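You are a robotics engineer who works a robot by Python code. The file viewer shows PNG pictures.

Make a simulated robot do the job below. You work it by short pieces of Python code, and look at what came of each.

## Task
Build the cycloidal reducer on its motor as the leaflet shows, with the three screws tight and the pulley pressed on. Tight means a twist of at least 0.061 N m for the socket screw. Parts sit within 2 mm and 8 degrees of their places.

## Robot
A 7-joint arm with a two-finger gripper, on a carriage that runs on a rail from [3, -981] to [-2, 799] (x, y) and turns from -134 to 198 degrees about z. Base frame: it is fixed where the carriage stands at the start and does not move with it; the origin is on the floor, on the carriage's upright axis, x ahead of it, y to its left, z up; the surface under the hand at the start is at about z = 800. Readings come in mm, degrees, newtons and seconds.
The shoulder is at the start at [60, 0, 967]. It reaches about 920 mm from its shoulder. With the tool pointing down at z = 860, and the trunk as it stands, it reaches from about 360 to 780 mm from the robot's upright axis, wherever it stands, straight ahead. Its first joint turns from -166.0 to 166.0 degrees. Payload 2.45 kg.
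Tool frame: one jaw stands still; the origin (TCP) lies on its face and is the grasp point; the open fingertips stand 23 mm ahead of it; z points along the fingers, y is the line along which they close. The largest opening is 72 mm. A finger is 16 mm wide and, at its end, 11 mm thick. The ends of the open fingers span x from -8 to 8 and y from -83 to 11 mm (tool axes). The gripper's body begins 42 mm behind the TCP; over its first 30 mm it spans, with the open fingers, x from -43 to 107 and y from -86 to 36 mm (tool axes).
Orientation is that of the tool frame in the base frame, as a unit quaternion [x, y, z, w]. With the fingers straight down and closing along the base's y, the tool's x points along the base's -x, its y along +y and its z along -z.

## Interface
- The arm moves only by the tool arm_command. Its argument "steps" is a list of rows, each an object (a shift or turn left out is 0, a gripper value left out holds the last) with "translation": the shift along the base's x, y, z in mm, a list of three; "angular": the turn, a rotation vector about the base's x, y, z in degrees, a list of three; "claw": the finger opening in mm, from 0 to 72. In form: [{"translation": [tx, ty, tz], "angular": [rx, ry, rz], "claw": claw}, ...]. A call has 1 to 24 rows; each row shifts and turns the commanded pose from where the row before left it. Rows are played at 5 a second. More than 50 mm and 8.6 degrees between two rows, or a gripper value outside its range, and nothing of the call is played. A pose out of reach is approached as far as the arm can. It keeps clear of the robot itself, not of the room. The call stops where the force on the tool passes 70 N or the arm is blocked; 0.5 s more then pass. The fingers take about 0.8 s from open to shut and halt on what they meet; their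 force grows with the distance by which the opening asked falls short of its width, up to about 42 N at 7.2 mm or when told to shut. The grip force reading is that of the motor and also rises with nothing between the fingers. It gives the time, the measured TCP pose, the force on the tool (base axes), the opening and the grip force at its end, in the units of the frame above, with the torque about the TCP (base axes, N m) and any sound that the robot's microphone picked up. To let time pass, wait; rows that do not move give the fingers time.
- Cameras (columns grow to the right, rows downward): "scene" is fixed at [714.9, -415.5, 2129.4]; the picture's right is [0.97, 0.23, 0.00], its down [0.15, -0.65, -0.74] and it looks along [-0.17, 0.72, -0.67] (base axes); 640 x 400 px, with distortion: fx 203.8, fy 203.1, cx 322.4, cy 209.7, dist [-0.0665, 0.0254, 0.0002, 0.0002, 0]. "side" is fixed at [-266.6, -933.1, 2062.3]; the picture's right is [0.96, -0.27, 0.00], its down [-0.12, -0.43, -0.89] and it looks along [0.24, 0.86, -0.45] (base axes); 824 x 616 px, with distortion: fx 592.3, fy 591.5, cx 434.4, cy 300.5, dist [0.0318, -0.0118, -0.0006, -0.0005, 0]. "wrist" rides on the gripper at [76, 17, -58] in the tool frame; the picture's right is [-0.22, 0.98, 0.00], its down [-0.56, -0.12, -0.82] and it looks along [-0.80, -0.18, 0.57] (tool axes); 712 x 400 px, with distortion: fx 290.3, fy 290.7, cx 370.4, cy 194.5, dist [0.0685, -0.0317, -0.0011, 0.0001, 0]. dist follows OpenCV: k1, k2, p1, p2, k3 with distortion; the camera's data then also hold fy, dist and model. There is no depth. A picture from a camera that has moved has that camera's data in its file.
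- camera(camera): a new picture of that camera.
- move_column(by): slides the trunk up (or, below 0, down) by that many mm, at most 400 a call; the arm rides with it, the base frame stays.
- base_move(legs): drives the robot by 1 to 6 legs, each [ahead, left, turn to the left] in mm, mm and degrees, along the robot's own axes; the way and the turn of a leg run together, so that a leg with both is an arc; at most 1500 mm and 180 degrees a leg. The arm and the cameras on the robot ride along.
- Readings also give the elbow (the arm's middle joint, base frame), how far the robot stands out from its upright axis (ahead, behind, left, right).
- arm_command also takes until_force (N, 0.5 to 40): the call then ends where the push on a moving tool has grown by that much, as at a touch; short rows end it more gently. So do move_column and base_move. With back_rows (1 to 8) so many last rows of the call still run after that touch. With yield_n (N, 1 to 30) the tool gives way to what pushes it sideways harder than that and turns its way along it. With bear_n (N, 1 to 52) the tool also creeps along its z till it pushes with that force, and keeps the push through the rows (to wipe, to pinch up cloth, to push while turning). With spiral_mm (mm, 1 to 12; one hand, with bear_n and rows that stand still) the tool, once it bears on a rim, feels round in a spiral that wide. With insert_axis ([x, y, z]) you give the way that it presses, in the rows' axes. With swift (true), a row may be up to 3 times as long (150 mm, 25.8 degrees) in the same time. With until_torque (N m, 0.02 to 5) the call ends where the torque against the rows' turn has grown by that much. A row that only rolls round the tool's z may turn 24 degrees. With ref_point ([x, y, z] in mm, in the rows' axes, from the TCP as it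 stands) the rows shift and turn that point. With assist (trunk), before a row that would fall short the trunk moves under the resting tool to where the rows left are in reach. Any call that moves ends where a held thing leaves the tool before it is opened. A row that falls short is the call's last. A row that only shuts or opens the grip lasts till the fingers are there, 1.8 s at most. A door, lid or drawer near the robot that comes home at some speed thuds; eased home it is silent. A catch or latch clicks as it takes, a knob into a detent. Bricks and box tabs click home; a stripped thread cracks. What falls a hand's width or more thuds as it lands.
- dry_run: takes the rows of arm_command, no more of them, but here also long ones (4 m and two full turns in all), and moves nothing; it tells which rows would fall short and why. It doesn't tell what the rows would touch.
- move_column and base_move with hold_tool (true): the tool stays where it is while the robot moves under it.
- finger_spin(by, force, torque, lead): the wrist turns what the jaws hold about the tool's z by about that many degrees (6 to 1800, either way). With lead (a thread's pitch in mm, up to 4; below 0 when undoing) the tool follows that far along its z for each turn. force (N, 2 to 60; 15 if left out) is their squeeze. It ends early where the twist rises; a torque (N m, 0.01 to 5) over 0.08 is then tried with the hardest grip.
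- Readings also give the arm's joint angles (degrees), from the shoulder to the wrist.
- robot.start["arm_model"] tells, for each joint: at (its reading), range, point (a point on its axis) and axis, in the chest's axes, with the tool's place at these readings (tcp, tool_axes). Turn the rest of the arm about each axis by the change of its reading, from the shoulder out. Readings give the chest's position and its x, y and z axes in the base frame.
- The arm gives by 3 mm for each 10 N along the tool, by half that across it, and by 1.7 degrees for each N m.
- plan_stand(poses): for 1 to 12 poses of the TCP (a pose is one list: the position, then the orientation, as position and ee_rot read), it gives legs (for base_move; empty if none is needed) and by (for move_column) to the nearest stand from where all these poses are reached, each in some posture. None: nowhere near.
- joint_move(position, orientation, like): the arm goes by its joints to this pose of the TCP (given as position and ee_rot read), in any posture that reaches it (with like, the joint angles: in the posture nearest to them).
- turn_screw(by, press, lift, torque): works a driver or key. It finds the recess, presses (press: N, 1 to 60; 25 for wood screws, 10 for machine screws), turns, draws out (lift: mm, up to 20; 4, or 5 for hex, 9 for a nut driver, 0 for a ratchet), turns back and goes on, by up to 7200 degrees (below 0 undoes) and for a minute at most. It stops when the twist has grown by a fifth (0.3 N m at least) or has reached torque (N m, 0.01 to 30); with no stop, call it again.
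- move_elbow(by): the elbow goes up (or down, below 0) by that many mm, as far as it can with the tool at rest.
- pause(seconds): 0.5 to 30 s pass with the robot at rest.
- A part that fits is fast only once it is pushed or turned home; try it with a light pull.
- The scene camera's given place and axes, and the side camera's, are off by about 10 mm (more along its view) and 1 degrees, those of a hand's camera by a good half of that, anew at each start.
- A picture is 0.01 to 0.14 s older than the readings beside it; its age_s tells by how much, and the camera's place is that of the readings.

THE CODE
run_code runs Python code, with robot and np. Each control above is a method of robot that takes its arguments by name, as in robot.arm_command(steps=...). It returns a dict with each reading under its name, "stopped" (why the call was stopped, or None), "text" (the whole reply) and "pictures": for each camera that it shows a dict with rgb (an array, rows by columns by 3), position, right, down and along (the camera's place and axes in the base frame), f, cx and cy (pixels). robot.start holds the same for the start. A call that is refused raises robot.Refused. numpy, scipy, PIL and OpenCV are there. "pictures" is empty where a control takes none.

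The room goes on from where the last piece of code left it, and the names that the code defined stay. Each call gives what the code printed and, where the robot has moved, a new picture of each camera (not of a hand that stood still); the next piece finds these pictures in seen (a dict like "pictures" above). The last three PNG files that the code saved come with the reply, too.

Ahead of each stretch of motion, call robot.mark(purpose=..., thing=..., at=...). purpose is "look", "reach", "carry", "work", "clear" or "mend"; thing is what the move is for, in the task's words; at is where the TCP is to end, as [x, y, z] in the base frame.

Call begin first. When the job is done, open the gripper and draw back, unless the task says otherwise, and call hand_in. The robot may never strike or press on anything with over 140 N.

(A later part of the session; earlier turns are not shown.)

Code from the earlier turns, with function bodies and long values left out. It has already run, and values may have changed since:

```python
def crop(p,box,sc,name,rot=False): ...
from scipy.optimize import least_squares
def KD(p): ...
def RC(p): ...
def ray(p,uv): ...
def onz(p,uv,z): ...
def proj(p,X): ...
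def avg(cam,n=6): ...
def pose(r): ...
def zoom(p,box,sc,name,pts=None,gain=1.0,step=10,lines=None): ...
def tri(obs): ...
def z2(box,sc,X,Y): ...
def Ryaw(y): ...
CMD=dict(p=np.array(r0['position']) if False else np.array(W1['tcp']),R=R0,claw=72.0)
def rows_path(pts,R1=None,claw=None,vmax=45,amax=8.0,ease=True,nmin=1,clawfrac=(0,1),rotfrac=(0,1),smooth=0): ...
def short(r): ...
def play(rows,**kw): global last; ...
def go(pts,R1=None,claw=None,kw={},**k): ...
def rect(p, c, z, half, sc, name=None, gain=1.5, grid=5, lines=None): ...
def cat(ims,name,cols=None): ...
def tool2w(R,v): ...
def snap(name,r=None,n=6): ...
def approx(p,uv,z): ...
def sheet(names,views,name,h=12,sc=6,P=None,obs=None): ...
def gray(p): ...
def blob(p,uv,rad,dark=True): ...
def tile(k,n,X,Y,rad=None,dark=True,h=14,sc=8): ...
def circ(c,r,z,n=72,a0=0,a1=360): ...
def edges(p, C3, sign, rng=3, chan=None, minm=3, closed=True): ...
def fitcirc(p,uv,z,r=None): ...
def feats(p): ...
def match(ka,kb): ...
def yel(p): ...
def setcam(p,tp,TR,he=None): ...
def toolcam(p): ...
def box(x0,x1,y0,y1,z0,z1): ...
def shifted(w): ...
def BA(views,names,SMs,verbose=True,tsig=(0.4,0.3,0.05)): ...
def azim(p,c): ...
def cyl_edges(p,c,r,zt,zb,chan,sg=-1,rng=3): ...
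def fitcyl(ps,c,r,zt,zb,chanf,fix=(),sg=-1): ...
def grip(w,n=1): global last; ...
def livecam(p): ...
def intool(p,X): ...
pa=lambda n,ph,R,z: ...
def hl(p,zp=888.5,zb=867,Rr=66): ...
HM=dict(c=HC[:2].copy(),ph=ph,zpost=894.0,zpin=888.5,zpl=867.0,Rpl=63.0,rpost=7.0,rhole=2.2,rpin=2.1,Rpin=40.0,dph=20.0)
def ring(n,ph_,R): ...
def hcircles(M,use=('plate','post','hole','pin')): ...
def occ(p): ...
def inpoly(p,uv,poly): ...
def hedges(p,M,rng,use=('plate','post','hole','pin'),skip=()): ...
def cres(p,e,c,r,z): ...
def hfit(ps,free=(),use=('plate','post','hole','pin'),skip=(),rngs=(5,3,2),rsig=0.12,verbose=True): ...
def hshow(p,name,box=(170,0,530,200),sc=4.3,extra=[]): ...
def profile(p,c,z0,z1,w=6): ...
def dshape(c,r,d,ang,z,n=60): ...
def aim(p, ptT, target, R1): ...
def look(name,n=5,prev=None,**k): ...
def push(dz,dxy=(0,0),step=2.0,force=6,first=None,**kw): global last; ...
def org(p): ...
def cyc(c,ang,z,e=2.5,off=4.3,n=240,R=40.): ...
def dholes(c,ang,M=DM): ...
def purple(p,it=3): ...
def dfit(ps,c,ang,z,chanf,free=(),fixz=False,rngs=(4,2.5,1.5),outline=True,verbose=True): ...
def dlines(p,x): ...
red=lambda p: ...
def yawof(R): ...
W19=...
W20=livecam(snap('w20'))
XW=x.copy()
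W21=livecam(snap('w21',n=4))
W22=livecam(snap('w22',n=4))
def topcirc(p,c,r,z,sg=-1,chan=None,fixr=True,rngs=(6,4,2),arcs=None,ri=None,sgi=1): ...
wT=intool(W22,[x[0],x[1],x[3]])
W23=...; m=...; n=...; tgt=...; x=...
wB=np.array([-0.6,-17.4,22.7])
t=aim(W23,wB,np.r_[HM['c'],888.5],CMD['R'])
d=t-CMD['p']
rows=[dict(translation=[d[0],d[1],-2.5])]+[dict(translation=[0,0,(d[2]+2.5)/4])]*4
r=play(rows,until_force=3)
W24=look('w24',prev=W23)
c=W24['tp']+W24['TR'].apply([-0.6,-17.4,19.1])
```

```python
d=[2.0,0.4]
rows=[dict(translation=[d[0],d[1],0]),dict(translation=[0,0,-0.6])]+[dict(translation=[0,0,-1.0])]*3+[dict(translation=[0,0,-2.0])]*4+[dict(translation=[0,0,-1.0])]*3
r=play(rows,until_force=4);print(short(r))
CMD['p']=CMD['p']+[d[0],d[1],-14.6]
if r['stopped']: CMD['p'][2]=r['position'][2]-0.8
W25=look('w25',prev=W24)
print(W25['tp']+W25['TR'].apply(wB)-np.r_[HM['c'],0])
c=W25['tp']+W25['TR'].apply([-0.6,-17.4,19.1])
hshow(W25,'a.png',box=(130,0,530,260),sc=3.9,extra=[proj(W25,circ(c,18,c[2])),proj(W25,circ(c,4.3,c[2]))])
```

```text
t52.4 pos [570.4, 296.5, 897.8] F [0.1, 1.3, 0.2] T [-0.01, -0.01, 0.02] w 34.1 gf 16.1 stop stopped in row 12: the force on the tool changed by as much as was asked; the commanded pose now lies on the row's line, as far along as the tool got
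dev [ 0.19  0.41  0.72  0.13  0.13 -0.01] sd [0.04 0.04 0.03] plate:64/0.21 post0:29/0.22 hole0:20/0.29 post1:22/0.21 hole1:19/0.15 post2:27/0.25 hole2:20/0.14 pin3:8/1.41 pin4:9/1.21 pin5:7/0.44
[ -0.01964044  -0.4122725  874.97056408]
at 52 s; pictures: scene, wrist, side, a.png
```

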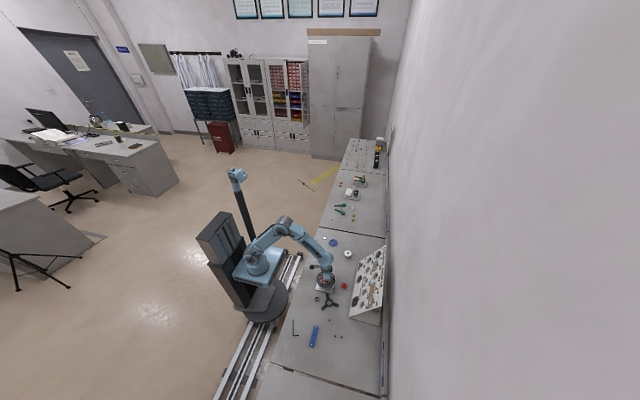

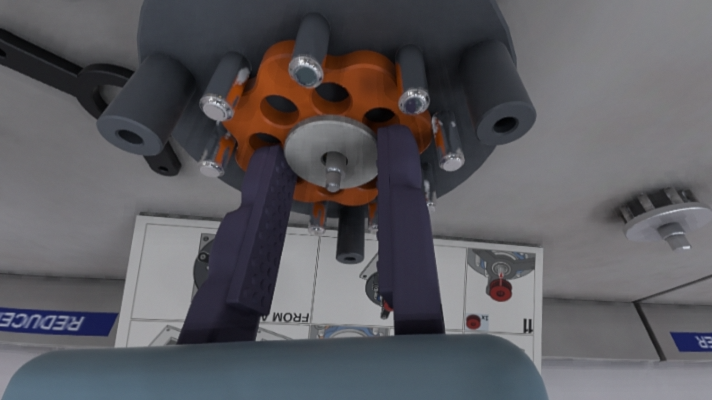

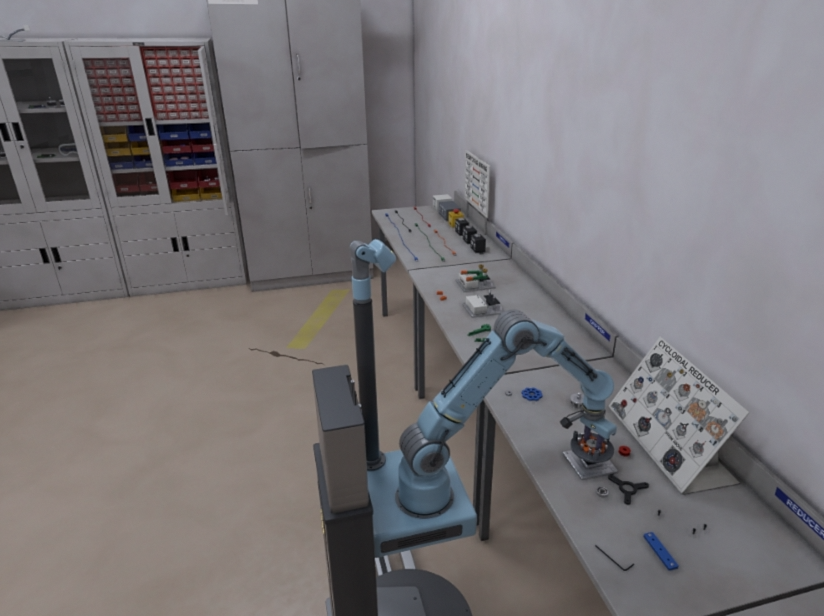

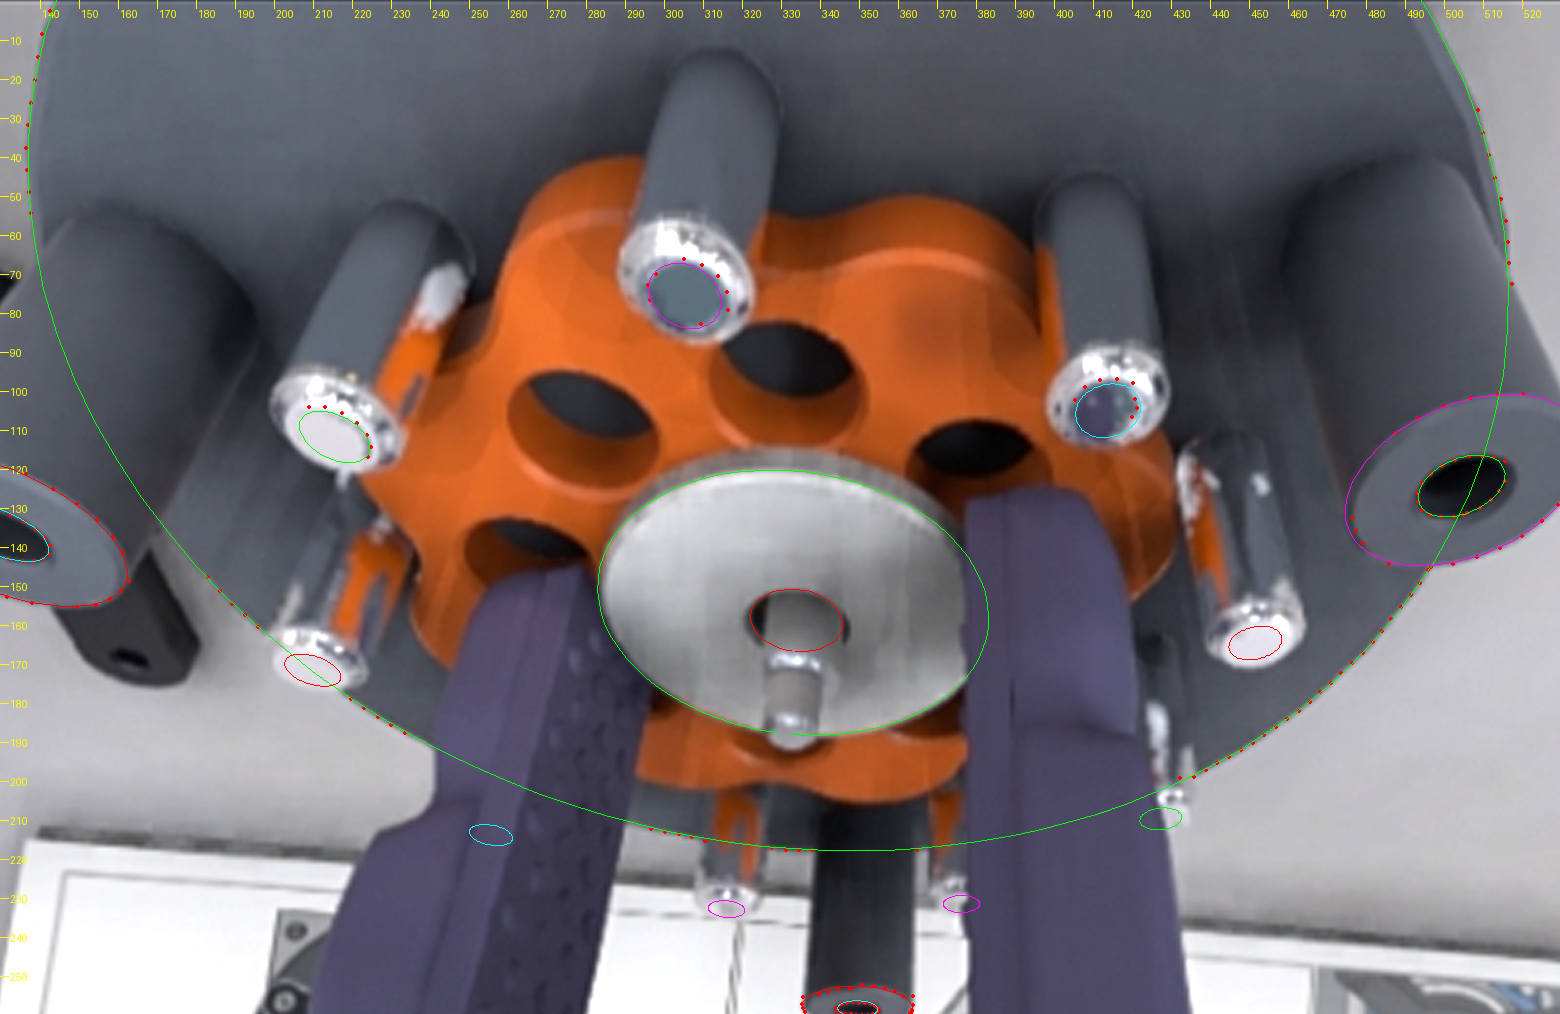

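```python
robot.mark(purpose='clear',thing='white spacer washer',at=[570,297,935])
play([dict(translation=[0,0,0.4],claw=38.5)]);CMD['p'][2]+=0.4
p0=CMD['p'].copy();sh=CMD['R'].apply([0,0.8,0])
R1=Ryaw(48)
tgt=np.array([473,675.5,852.])+R1.apply([0,15,0])
rows1,p1,_=rows_path([p0+sh+[0,0,3],p0+sh+[0,0,24]],vmax=12,ease=False)
play(rows1);CMD['p']=p1
robot.mark(purpose='reach',thing='steel eccentric cam',at=[float(tgt[0]),float(tgt[1]),825])
r=go([p1+[0,0,22],[505,520,930],[tgt[0]+2,tgt[1]-12,885],tgt],R1,claw=32,smooth=40,clawfrac=(0.15,1),rotfrac=(0.08,0.9))
W26=livecam(snap('w26',n=8))
c=onz(W26,(348,100),808.5)
rect(W26,(473,675.5),808.5,22,20,'a.png',gain=1.5);
```

```text
12 rows t56.6 pos [461.2, 686.1, 852.5] F [0.0, 0.1, -0.2] T [-0.03, -0.02, 0.03] w 32.1 gf 0.1 stop None
at 57 s; pictures: scene, wrist, side, a.png
```

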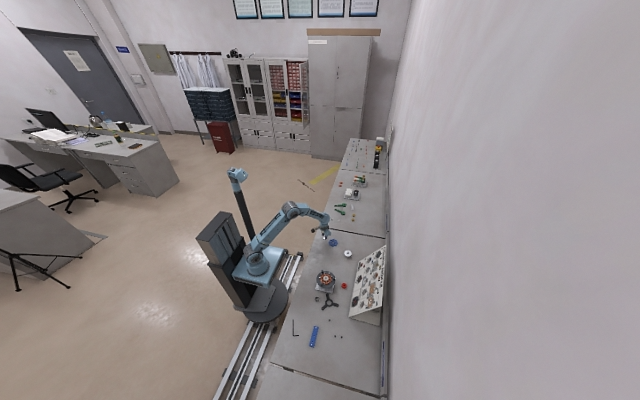

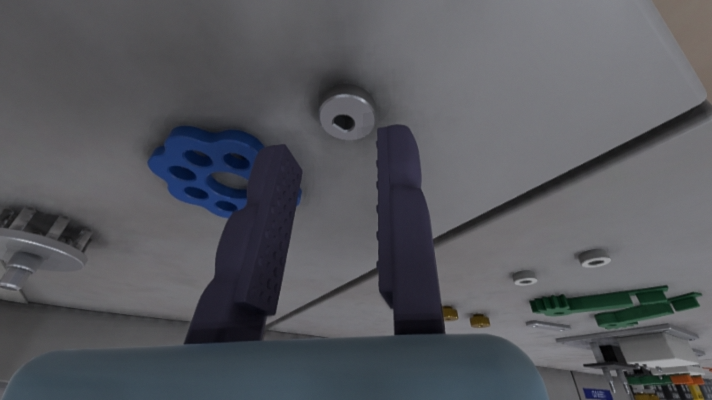

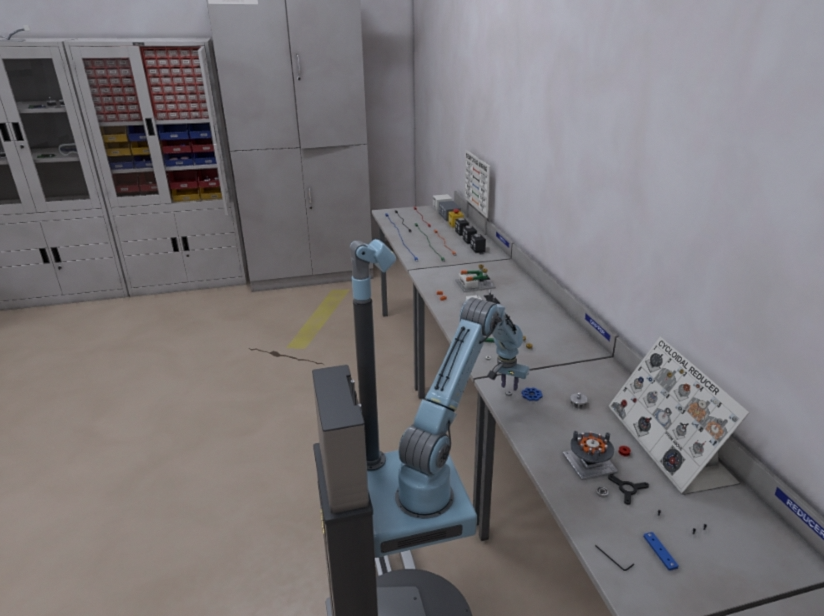

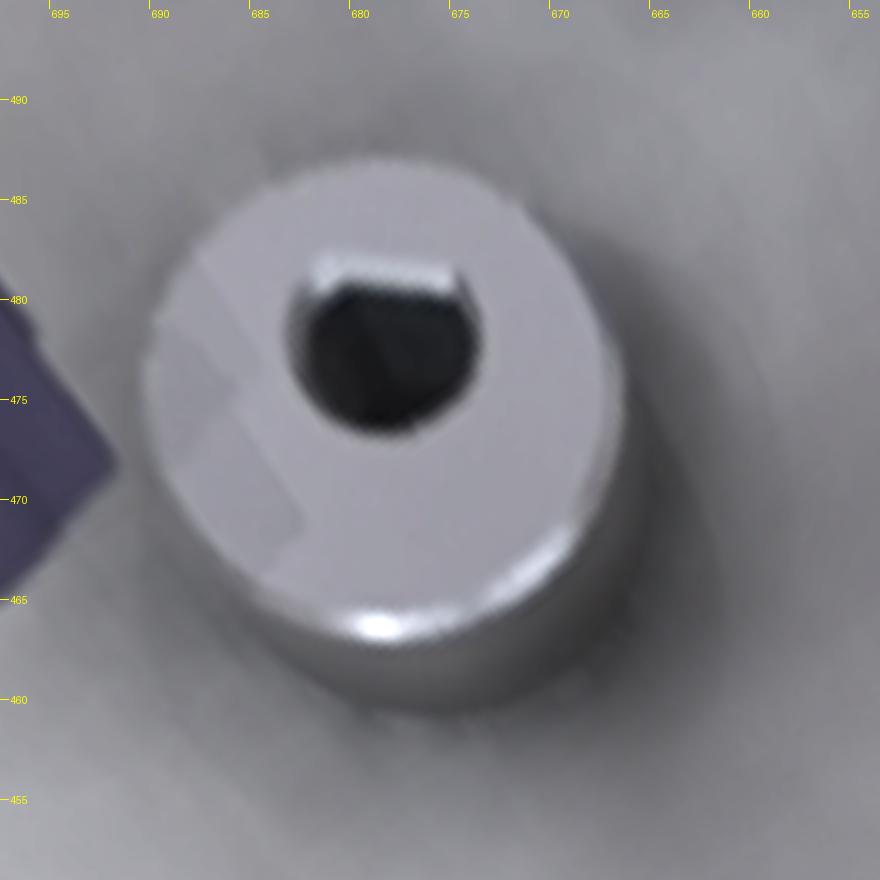

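```python
for p in (W19,W23):
    ch=p['rgb'][...,1].astype(float)-0.5*p['rgb'][...,0]
    x,m,n=topcirc(p,HM['c']+[0,-2.3],11.6,874.4,sg=-1,chan=ch,fixr=False,rngs=(3,2));print(x[:2]-HM['c'],x[2],m,n)
cat([rect(W23,HM['c'],874.5,17,18,gain=1.8,lines=[circ(HM['c']+[0,-2.5],11.75,0,60),circ(HM['c'],4,0,60)]),rect(W25,HM['c'],886,8,38,gain=1.8,lines=[dshape(HM['c'],4,3,-90,0)])],'b.png')
x,m,n=topcirc(W26,(475,678.2),11.85,808.5,rngs=(3,2));print(x,m,n)
C2=x.copy()
tgt=np.array([x[0],x[1],824.8])+CMD['R'].apply([0,11.75+2.0,0])
go(tgt+[0,0,6],vmax=12)
push(-6,step=3,force=4)
W27=livecam(snap('w27',n=4))
x,m,n=topcirc(W27,C2,11.85,808.5,rngs=(4,3,2));print(x,m,n,intool(W27,[x[0],x[1],x[3]]))
zoom(W27,(270,80,430,200),7,'a.png',gain=1.6,lines=[proj(W27,circ(x,x[2],x[3]))]);
```

```text
[ 0.28139766 -2.05480747] 11.76996699457411 0.22124456805964274 86
[ 0.05317352 -2.22300367] 11.689189804502433 0.26259290132185387 77
[474.49982185 678.02529389  11.85       809.1618439 ] 0.16129715804275108 88
2 rows t57.4 pos [464.7, 687.5, 831.2] F [-0.4, -0.3, 0.4] T [-0.02, 0.02, -0.01] w 32.1 gf 0.1 stop None
t58.2 pos [464.6, 686.8, 825.0] F [0.2, -0.7, -0.8] T [0.03, 0.01, -0.02] w 32.1 gf 0.0 stop None
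[473.91001755 678.02377449  11.85       808.6326802 ] 0.2730854924472036 71 [  0.39578524 -13.31270666  16.1673198 ]
at 58 s; pictures: scene, wrist, side, b.png, a.png
```

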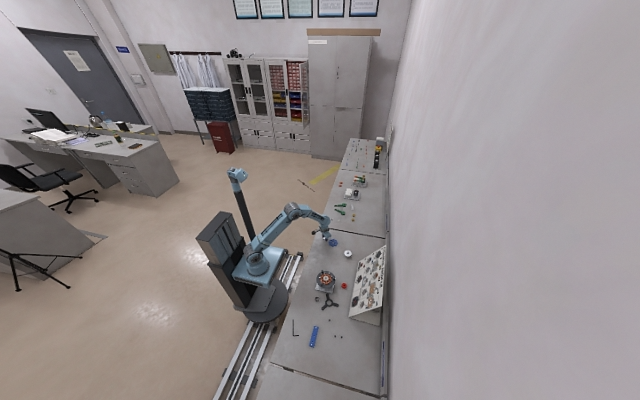

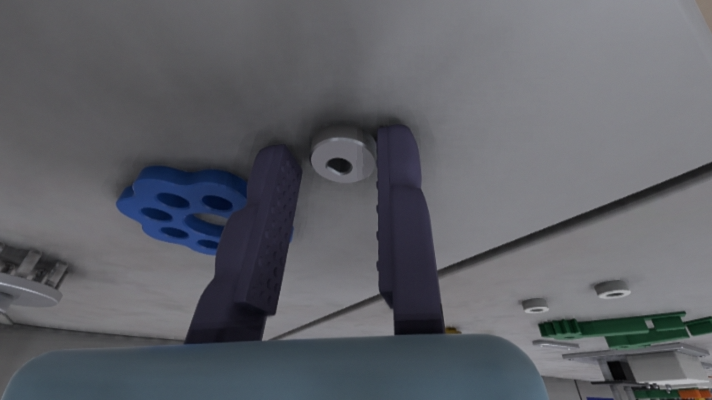

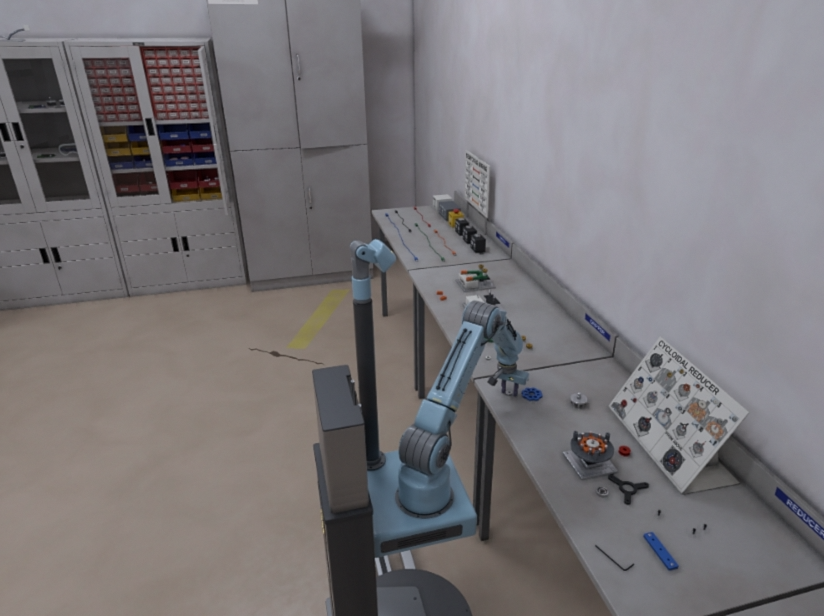

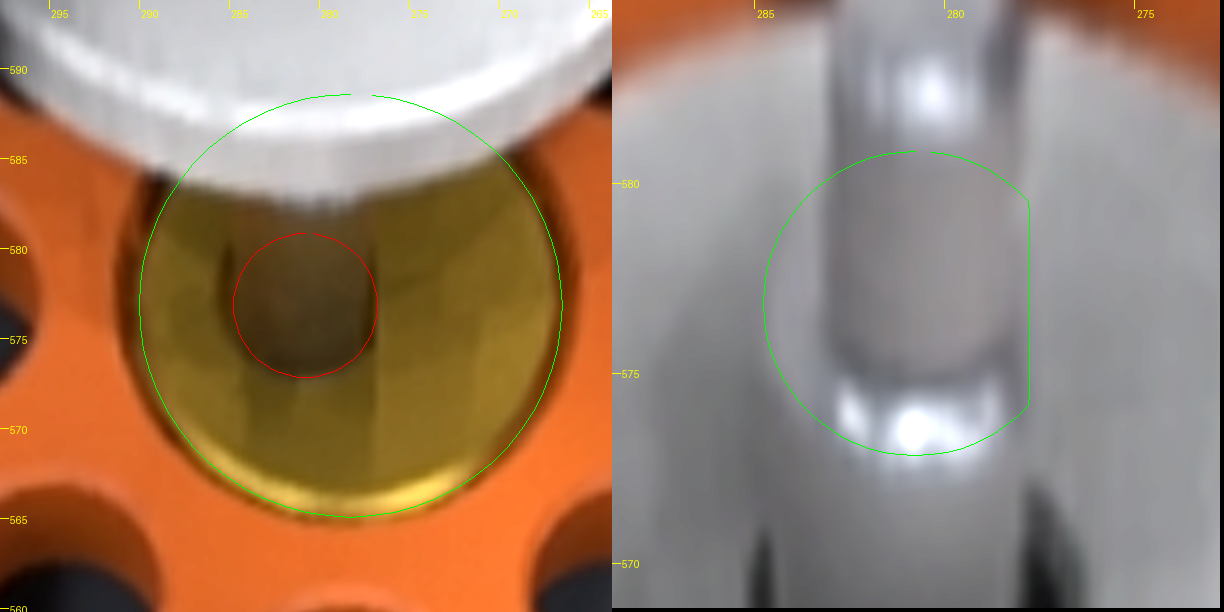

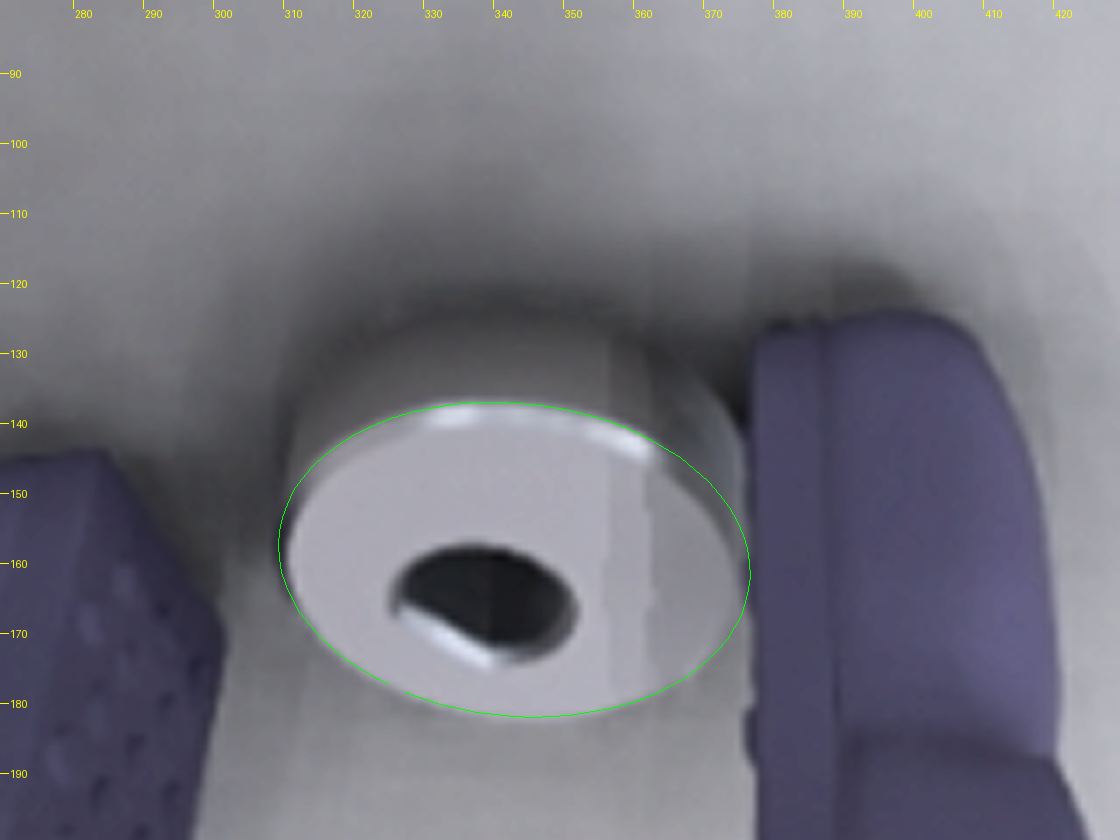

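```python
play([dict(claw=26.5)]);r=grip(17.5,2)
W28=livecam(snap('w28',n=8))
c=W28['tp']+W28['TR'].apply([0.2,-11.3,16.4])
x,m,n=topcirc(W28,c,11.85,c[2],fixr=False,rngs=(4,3,2));print(x,m,n,intool(W28,[x[0],x[1],x[3]]))
rect(W28,x,x[3],14,32,'a.png',gain=1.6,lines=[circ(x,x[2],0,90,0,359.9),dshape(x[:2]+2.5*np.array([np.cos(np.radians(-4)),np.sin(np.radians(-4))]),4.5,3.5,-4,0)]);
```

```text
t59.8 pos [464.6, 686.7, 824.8] F [-0.4, -0.2, 0.1] T [-0.02, 0.02, 0.0] w 22.7 gf 32.9 stop None
[472.9168341  679.79591361  11.99940757 808.4       ] 0.1625281401098606 56 [ -0.25660133 -11.38883499  16.4       ]
at 60 s; pictures: scene, wrist, side, a.png
```

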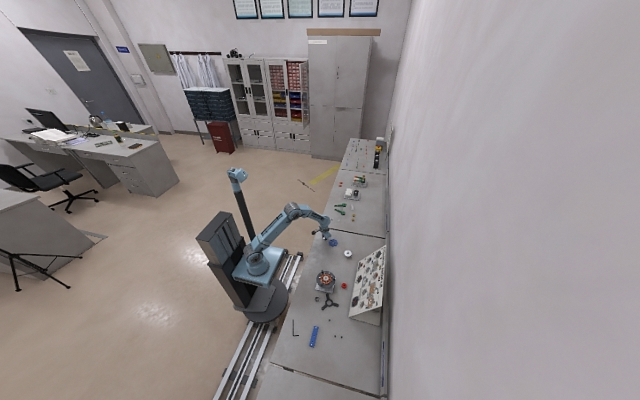

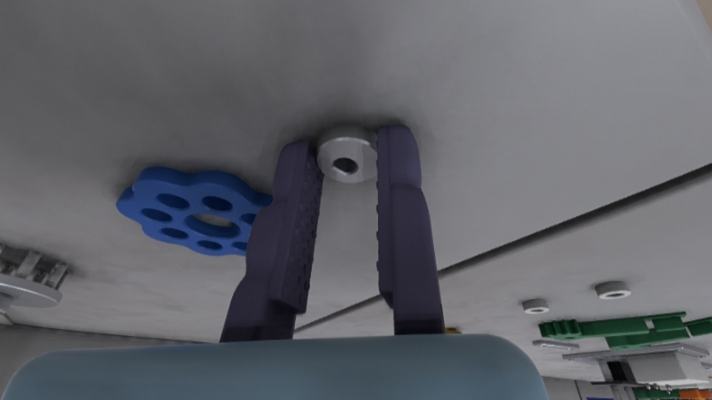

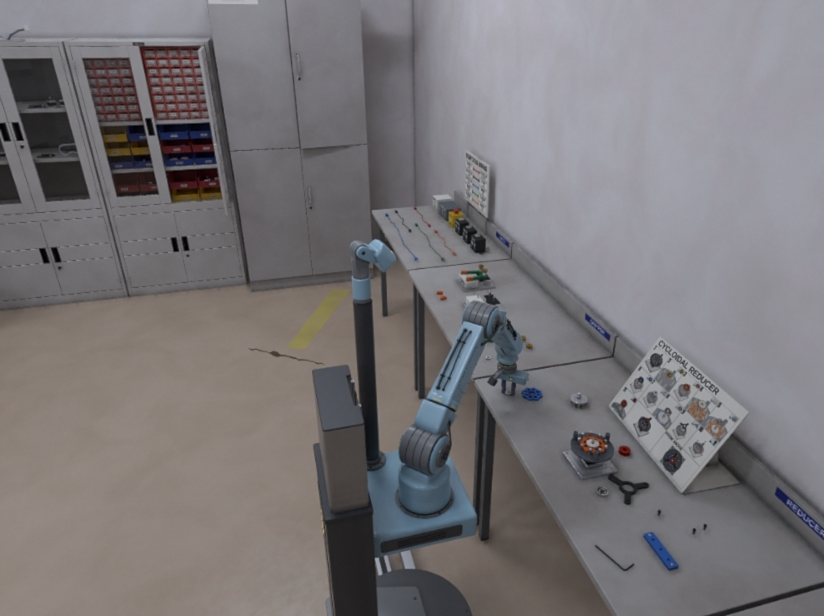

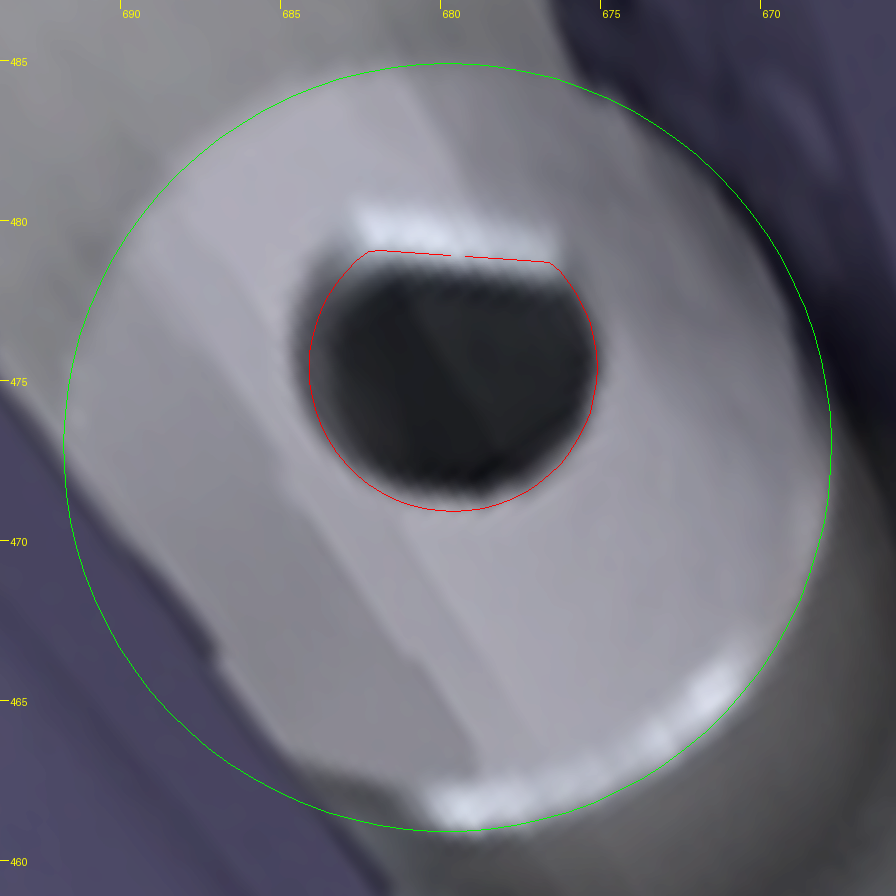

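```python
h2=intool(W28,[475.4,679.6,808.4])+[-0.3,-0.1,0];h2[2]=24.4;print(h2)
DEV=np.array([0,0.6,0.5])
R1=Ryaw(-37)
tgt=np.r_[HM['c'],895.]-R1.apply(h2)-DEV
robot.mark(purpose='carry',thing='steel eccentric cam',at=[float(tgt[0]),float(tgt[1]),903])
p0=CMD['p'].copy()
rows,p1,_=rows_path([p0+[2,-8,85],[tgt[0]-12,tgt[1]+60,938],tgt+[0,0,9]],R1,smooth=50,vmax=42,rotfrac=(0.05,0.92))
rows+=[dict(translation=[0,0,-4]),dict(translation=[0,0,-3]),dict(translation=[0,0,-2])]
r=play(rows);CMD['p']=tgt;CMD['R']=R1;print(len(rows),short(r))
W29=look('w29')
print(W29['tp']+W29['TR'].apply(h2)-np.r_[HM['c'],0])
c=W29['tp']+W29['TR'].apply([-0.26,-11.39,16.4])
hshow(W29,'a.png',box=(130,0,530,230),sc=3.9,extra=[proj(W29,circ(c,12,c[2]))])
```

```text
[ -2.07257145 -13.46527867  24.4       ]
17 t63.7 pos [581.9, 292.7, 920.0] F [-0.4, -0.1, 0.3] T [0.02, 0.0, -0.01] w 22.7 gf 32.3 stop None
dev [-0.43  0.03  1.22  0.09  0.14  0.  ] sd [0.08 0.07 0.05] plate:65/0.18 post0:29/0.18 hole0:20/0.14 post2:29/0.22 hole2:20/0.14 pin3:11/0.67 pin4:14/0.38 pin5:8/0.29
[ -0.49146534  -0.52728711 895.72103365]
at 64 s; pictures: scene, wrist, side, a.png
```

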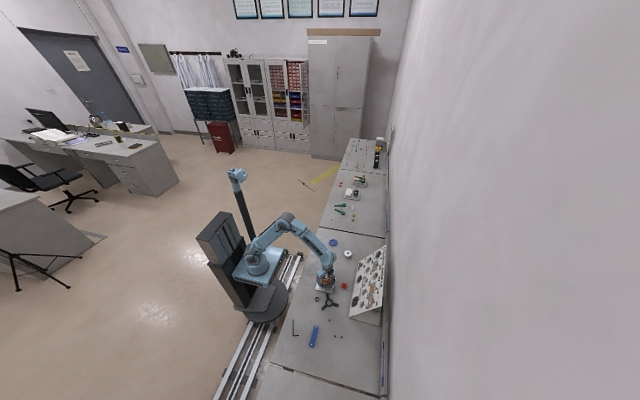

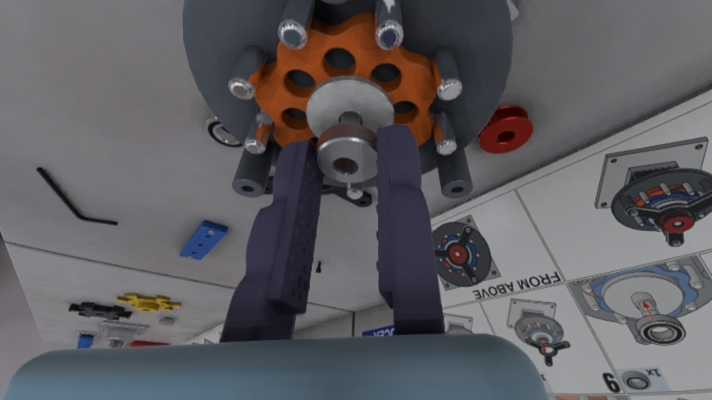

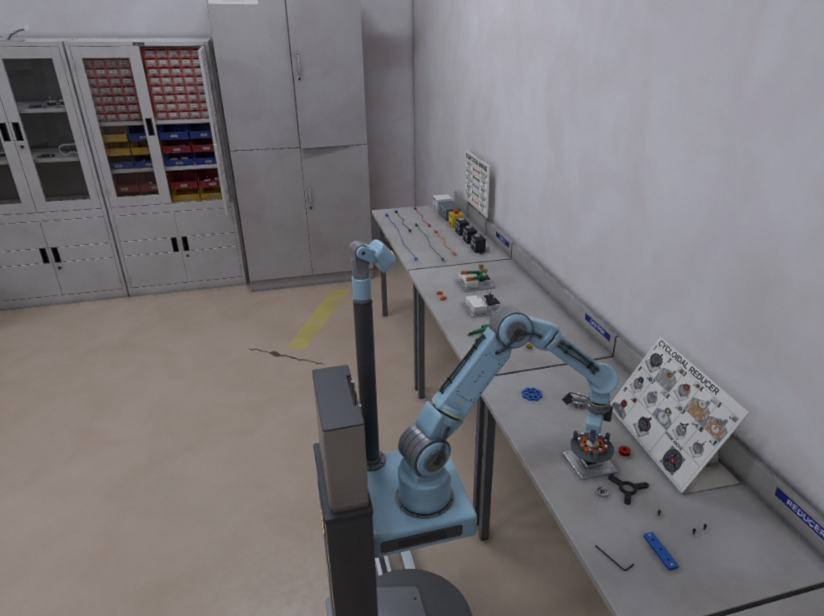

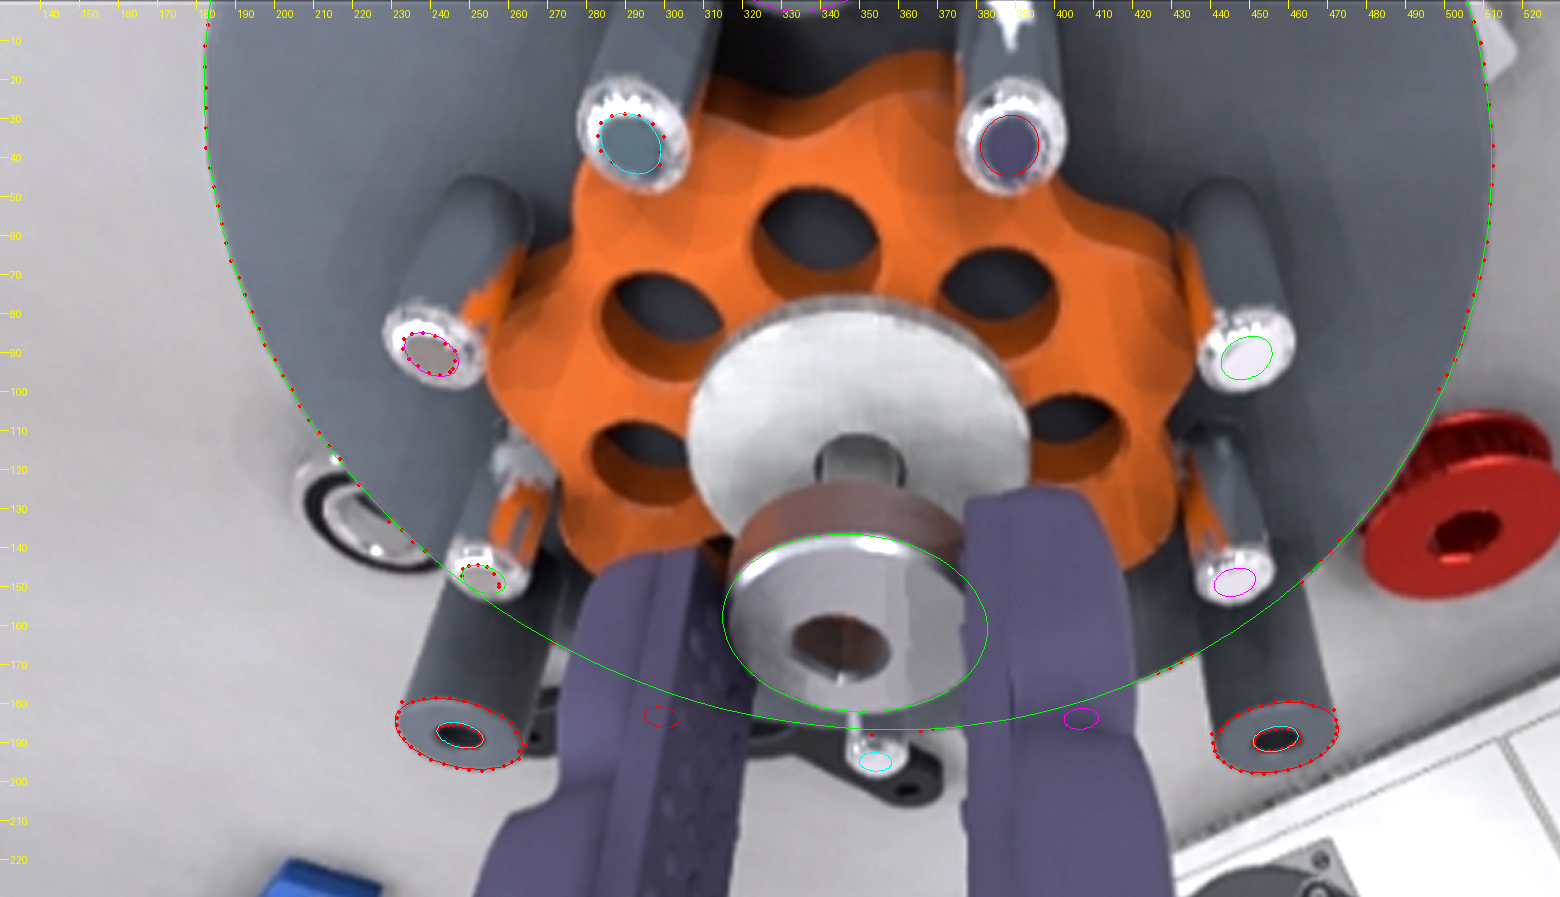

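```python
def slide(dzs,dxy=(0,0),force=5,**kw):
    rows=[dict(translation=[float(dxy[0]) if i==0 else 0.,float(dxy[1]) if i==0 else 0.,-float(z)]) for i,z in enumerate(dzs)]
    r=play(rows,until_force=force,**kw);print(short(r))
    CMD['p']=CMD['p']+[dxy[0],dxy[1],-sum(dzs)]
    if r['stopped']: CMD['p'][2]=r['position'][2]-0.7
    return r
r=slide([2,2,2,2,1,1,1,1.5,1.5,1.5,1,1,0.7],(0.45,0.45),force=5)
W30=look('w30',prev=W29)
print(W30['tp']+W30['TR'].apply(h2)-np.r_[HM['c'],0])
c=W30['tp']+W30['TR'].apply([-0.26,-11.39,16.4])
hshow(W30,'a.png',box=(130,0,530,260),sc=3.9,extra=[proj(W30,circ(c,12,c[2]))])
```

```text
t66.0 pos [583.8, 293.3, 908.4] F [-0.2, 0.7, -0.2] T [0.02, -0.01, 0.02] w 22.7 gf 32.8 stop stopped in row 9: the force on the tool changed by as much as was asked; the commanded pose now lies on the row's line, as far along as the tool got
dev [-0.08 -0.05  0.68  0.1   0.09  0.1 ] sd [0.05 0.05 0.04] plate:71/0.19 post0:27/0.20 hole0:20/0.23 post1:11/0.39 post2:25/0.24 hole2:20/0.18 pin3:11/0.74 pin4:11/0.49 pin5:7/0.52
[  0.35217927  -0.17014658 883.97274558]
at 66 s; pictures: scene, wrist, side, a.png
```

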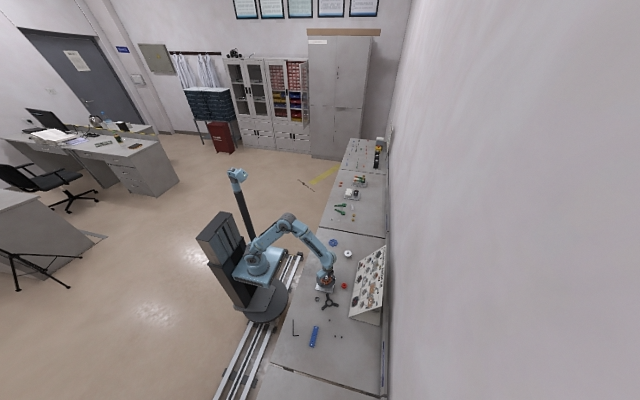

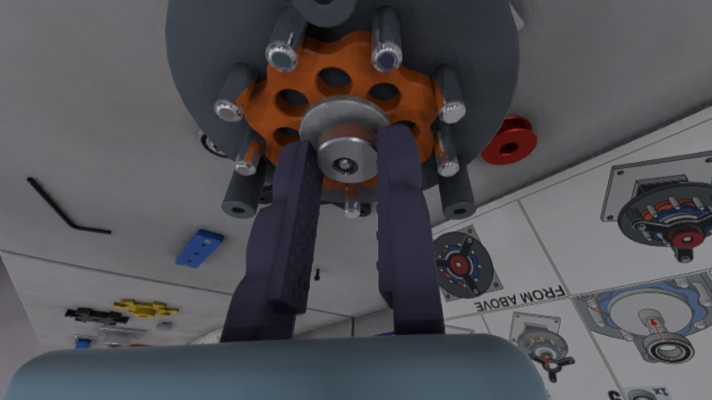

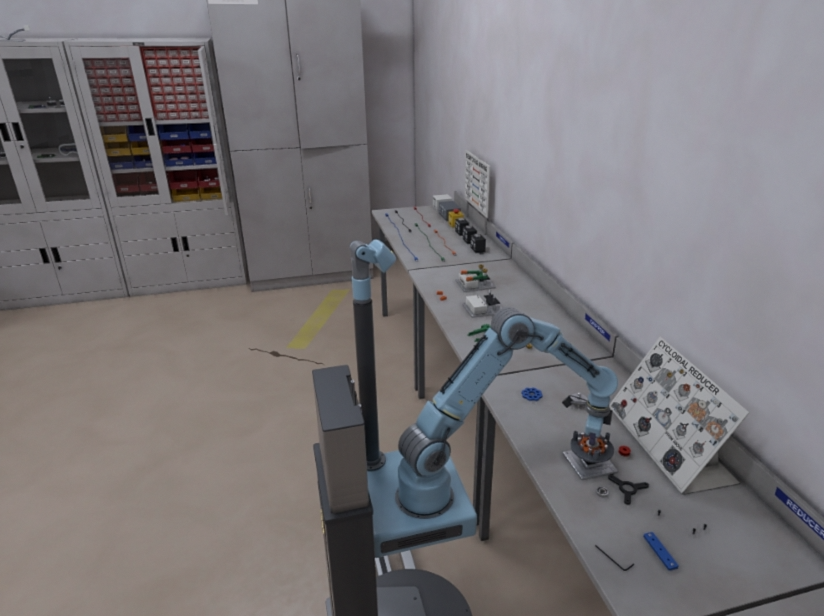

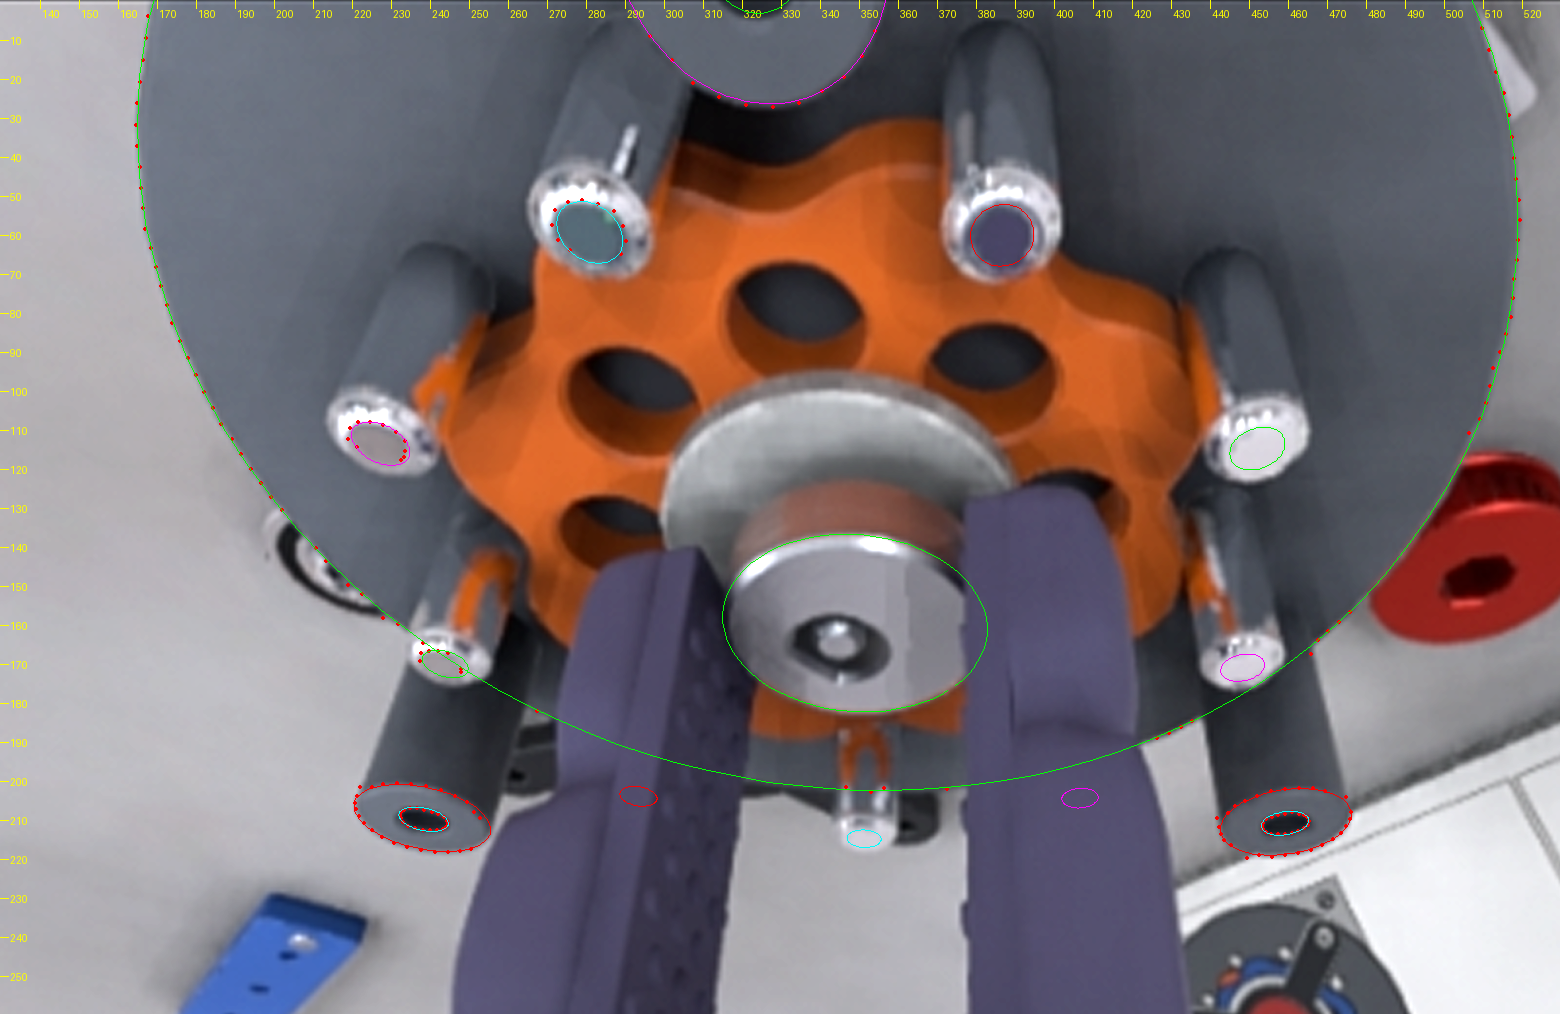

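```python
r=slide([0.0,0.8,0.8,0.9,1,1,0.8,0.7],(-0.45,0.1),force=7)
W31=look('w31',prev=W30)
print(W31['tp']+W31['TR'].apply(h2)-np.r_[HM['c'],0])
c=W31['tp']+W31['TR'].apply([-0.26,-11.39,16.4])
zoom(W31,(270,80,430,200),7,'a.png',gain=1.6,lines=[proj(W31,circ(c,12,c[2]))]);
```

```text
t68.0 pos [582.7, 293.0, 903.0] F [-0.3, -0.4, -1.3] T [-0.01, -0.02, -0.05] w 22.7 gf 32.2 stop None
dev [-0.26  0.14  1.84  0.02 -0.    0.08] sd [0.03 0.04 0.04] plate:77/0.23 post0:29/0.17 hole0:20/0.17 post1:15/0.23 hole1:11/0.36 post2:22/0.31 hole2:20/0.22 pin3:10/1.30 pin4:9/0.62
[ -0.24226105   0.08521035 879.13641849]
at 68 s; pictures: scene, wrist, side, a.png
```

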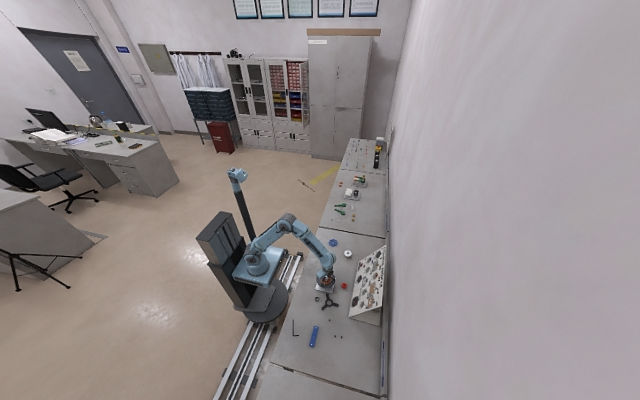

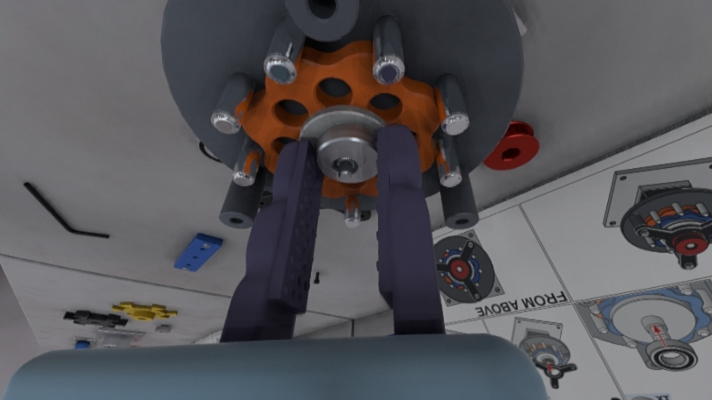

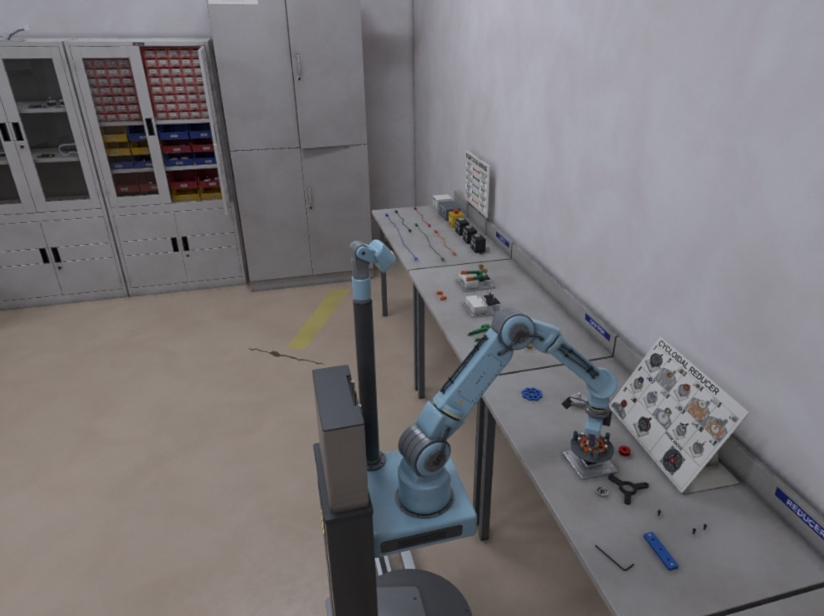

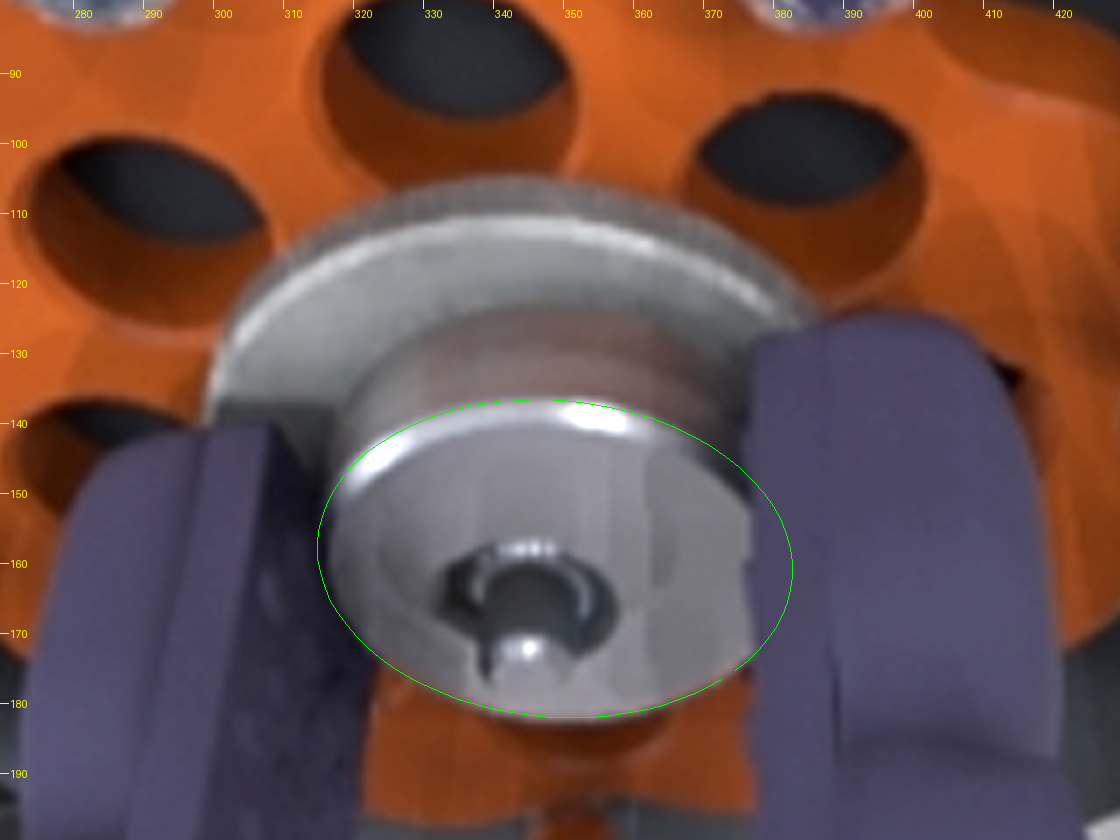

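```python
blu=lambda p:p['rgb'][...,2].astype(float)*1.5-p['rgb'][...,0]*1.0
c=onz(W20,(620,103),808.5);print(c)
cat([rect(W,c,808.5,48,8,gain=1.7,grid=10) for W in (W20,W26)],'a.png',2)
```

```text
[548.93855369 652.77420462 808.5       ]
at 68 s; pictures: a.png
```

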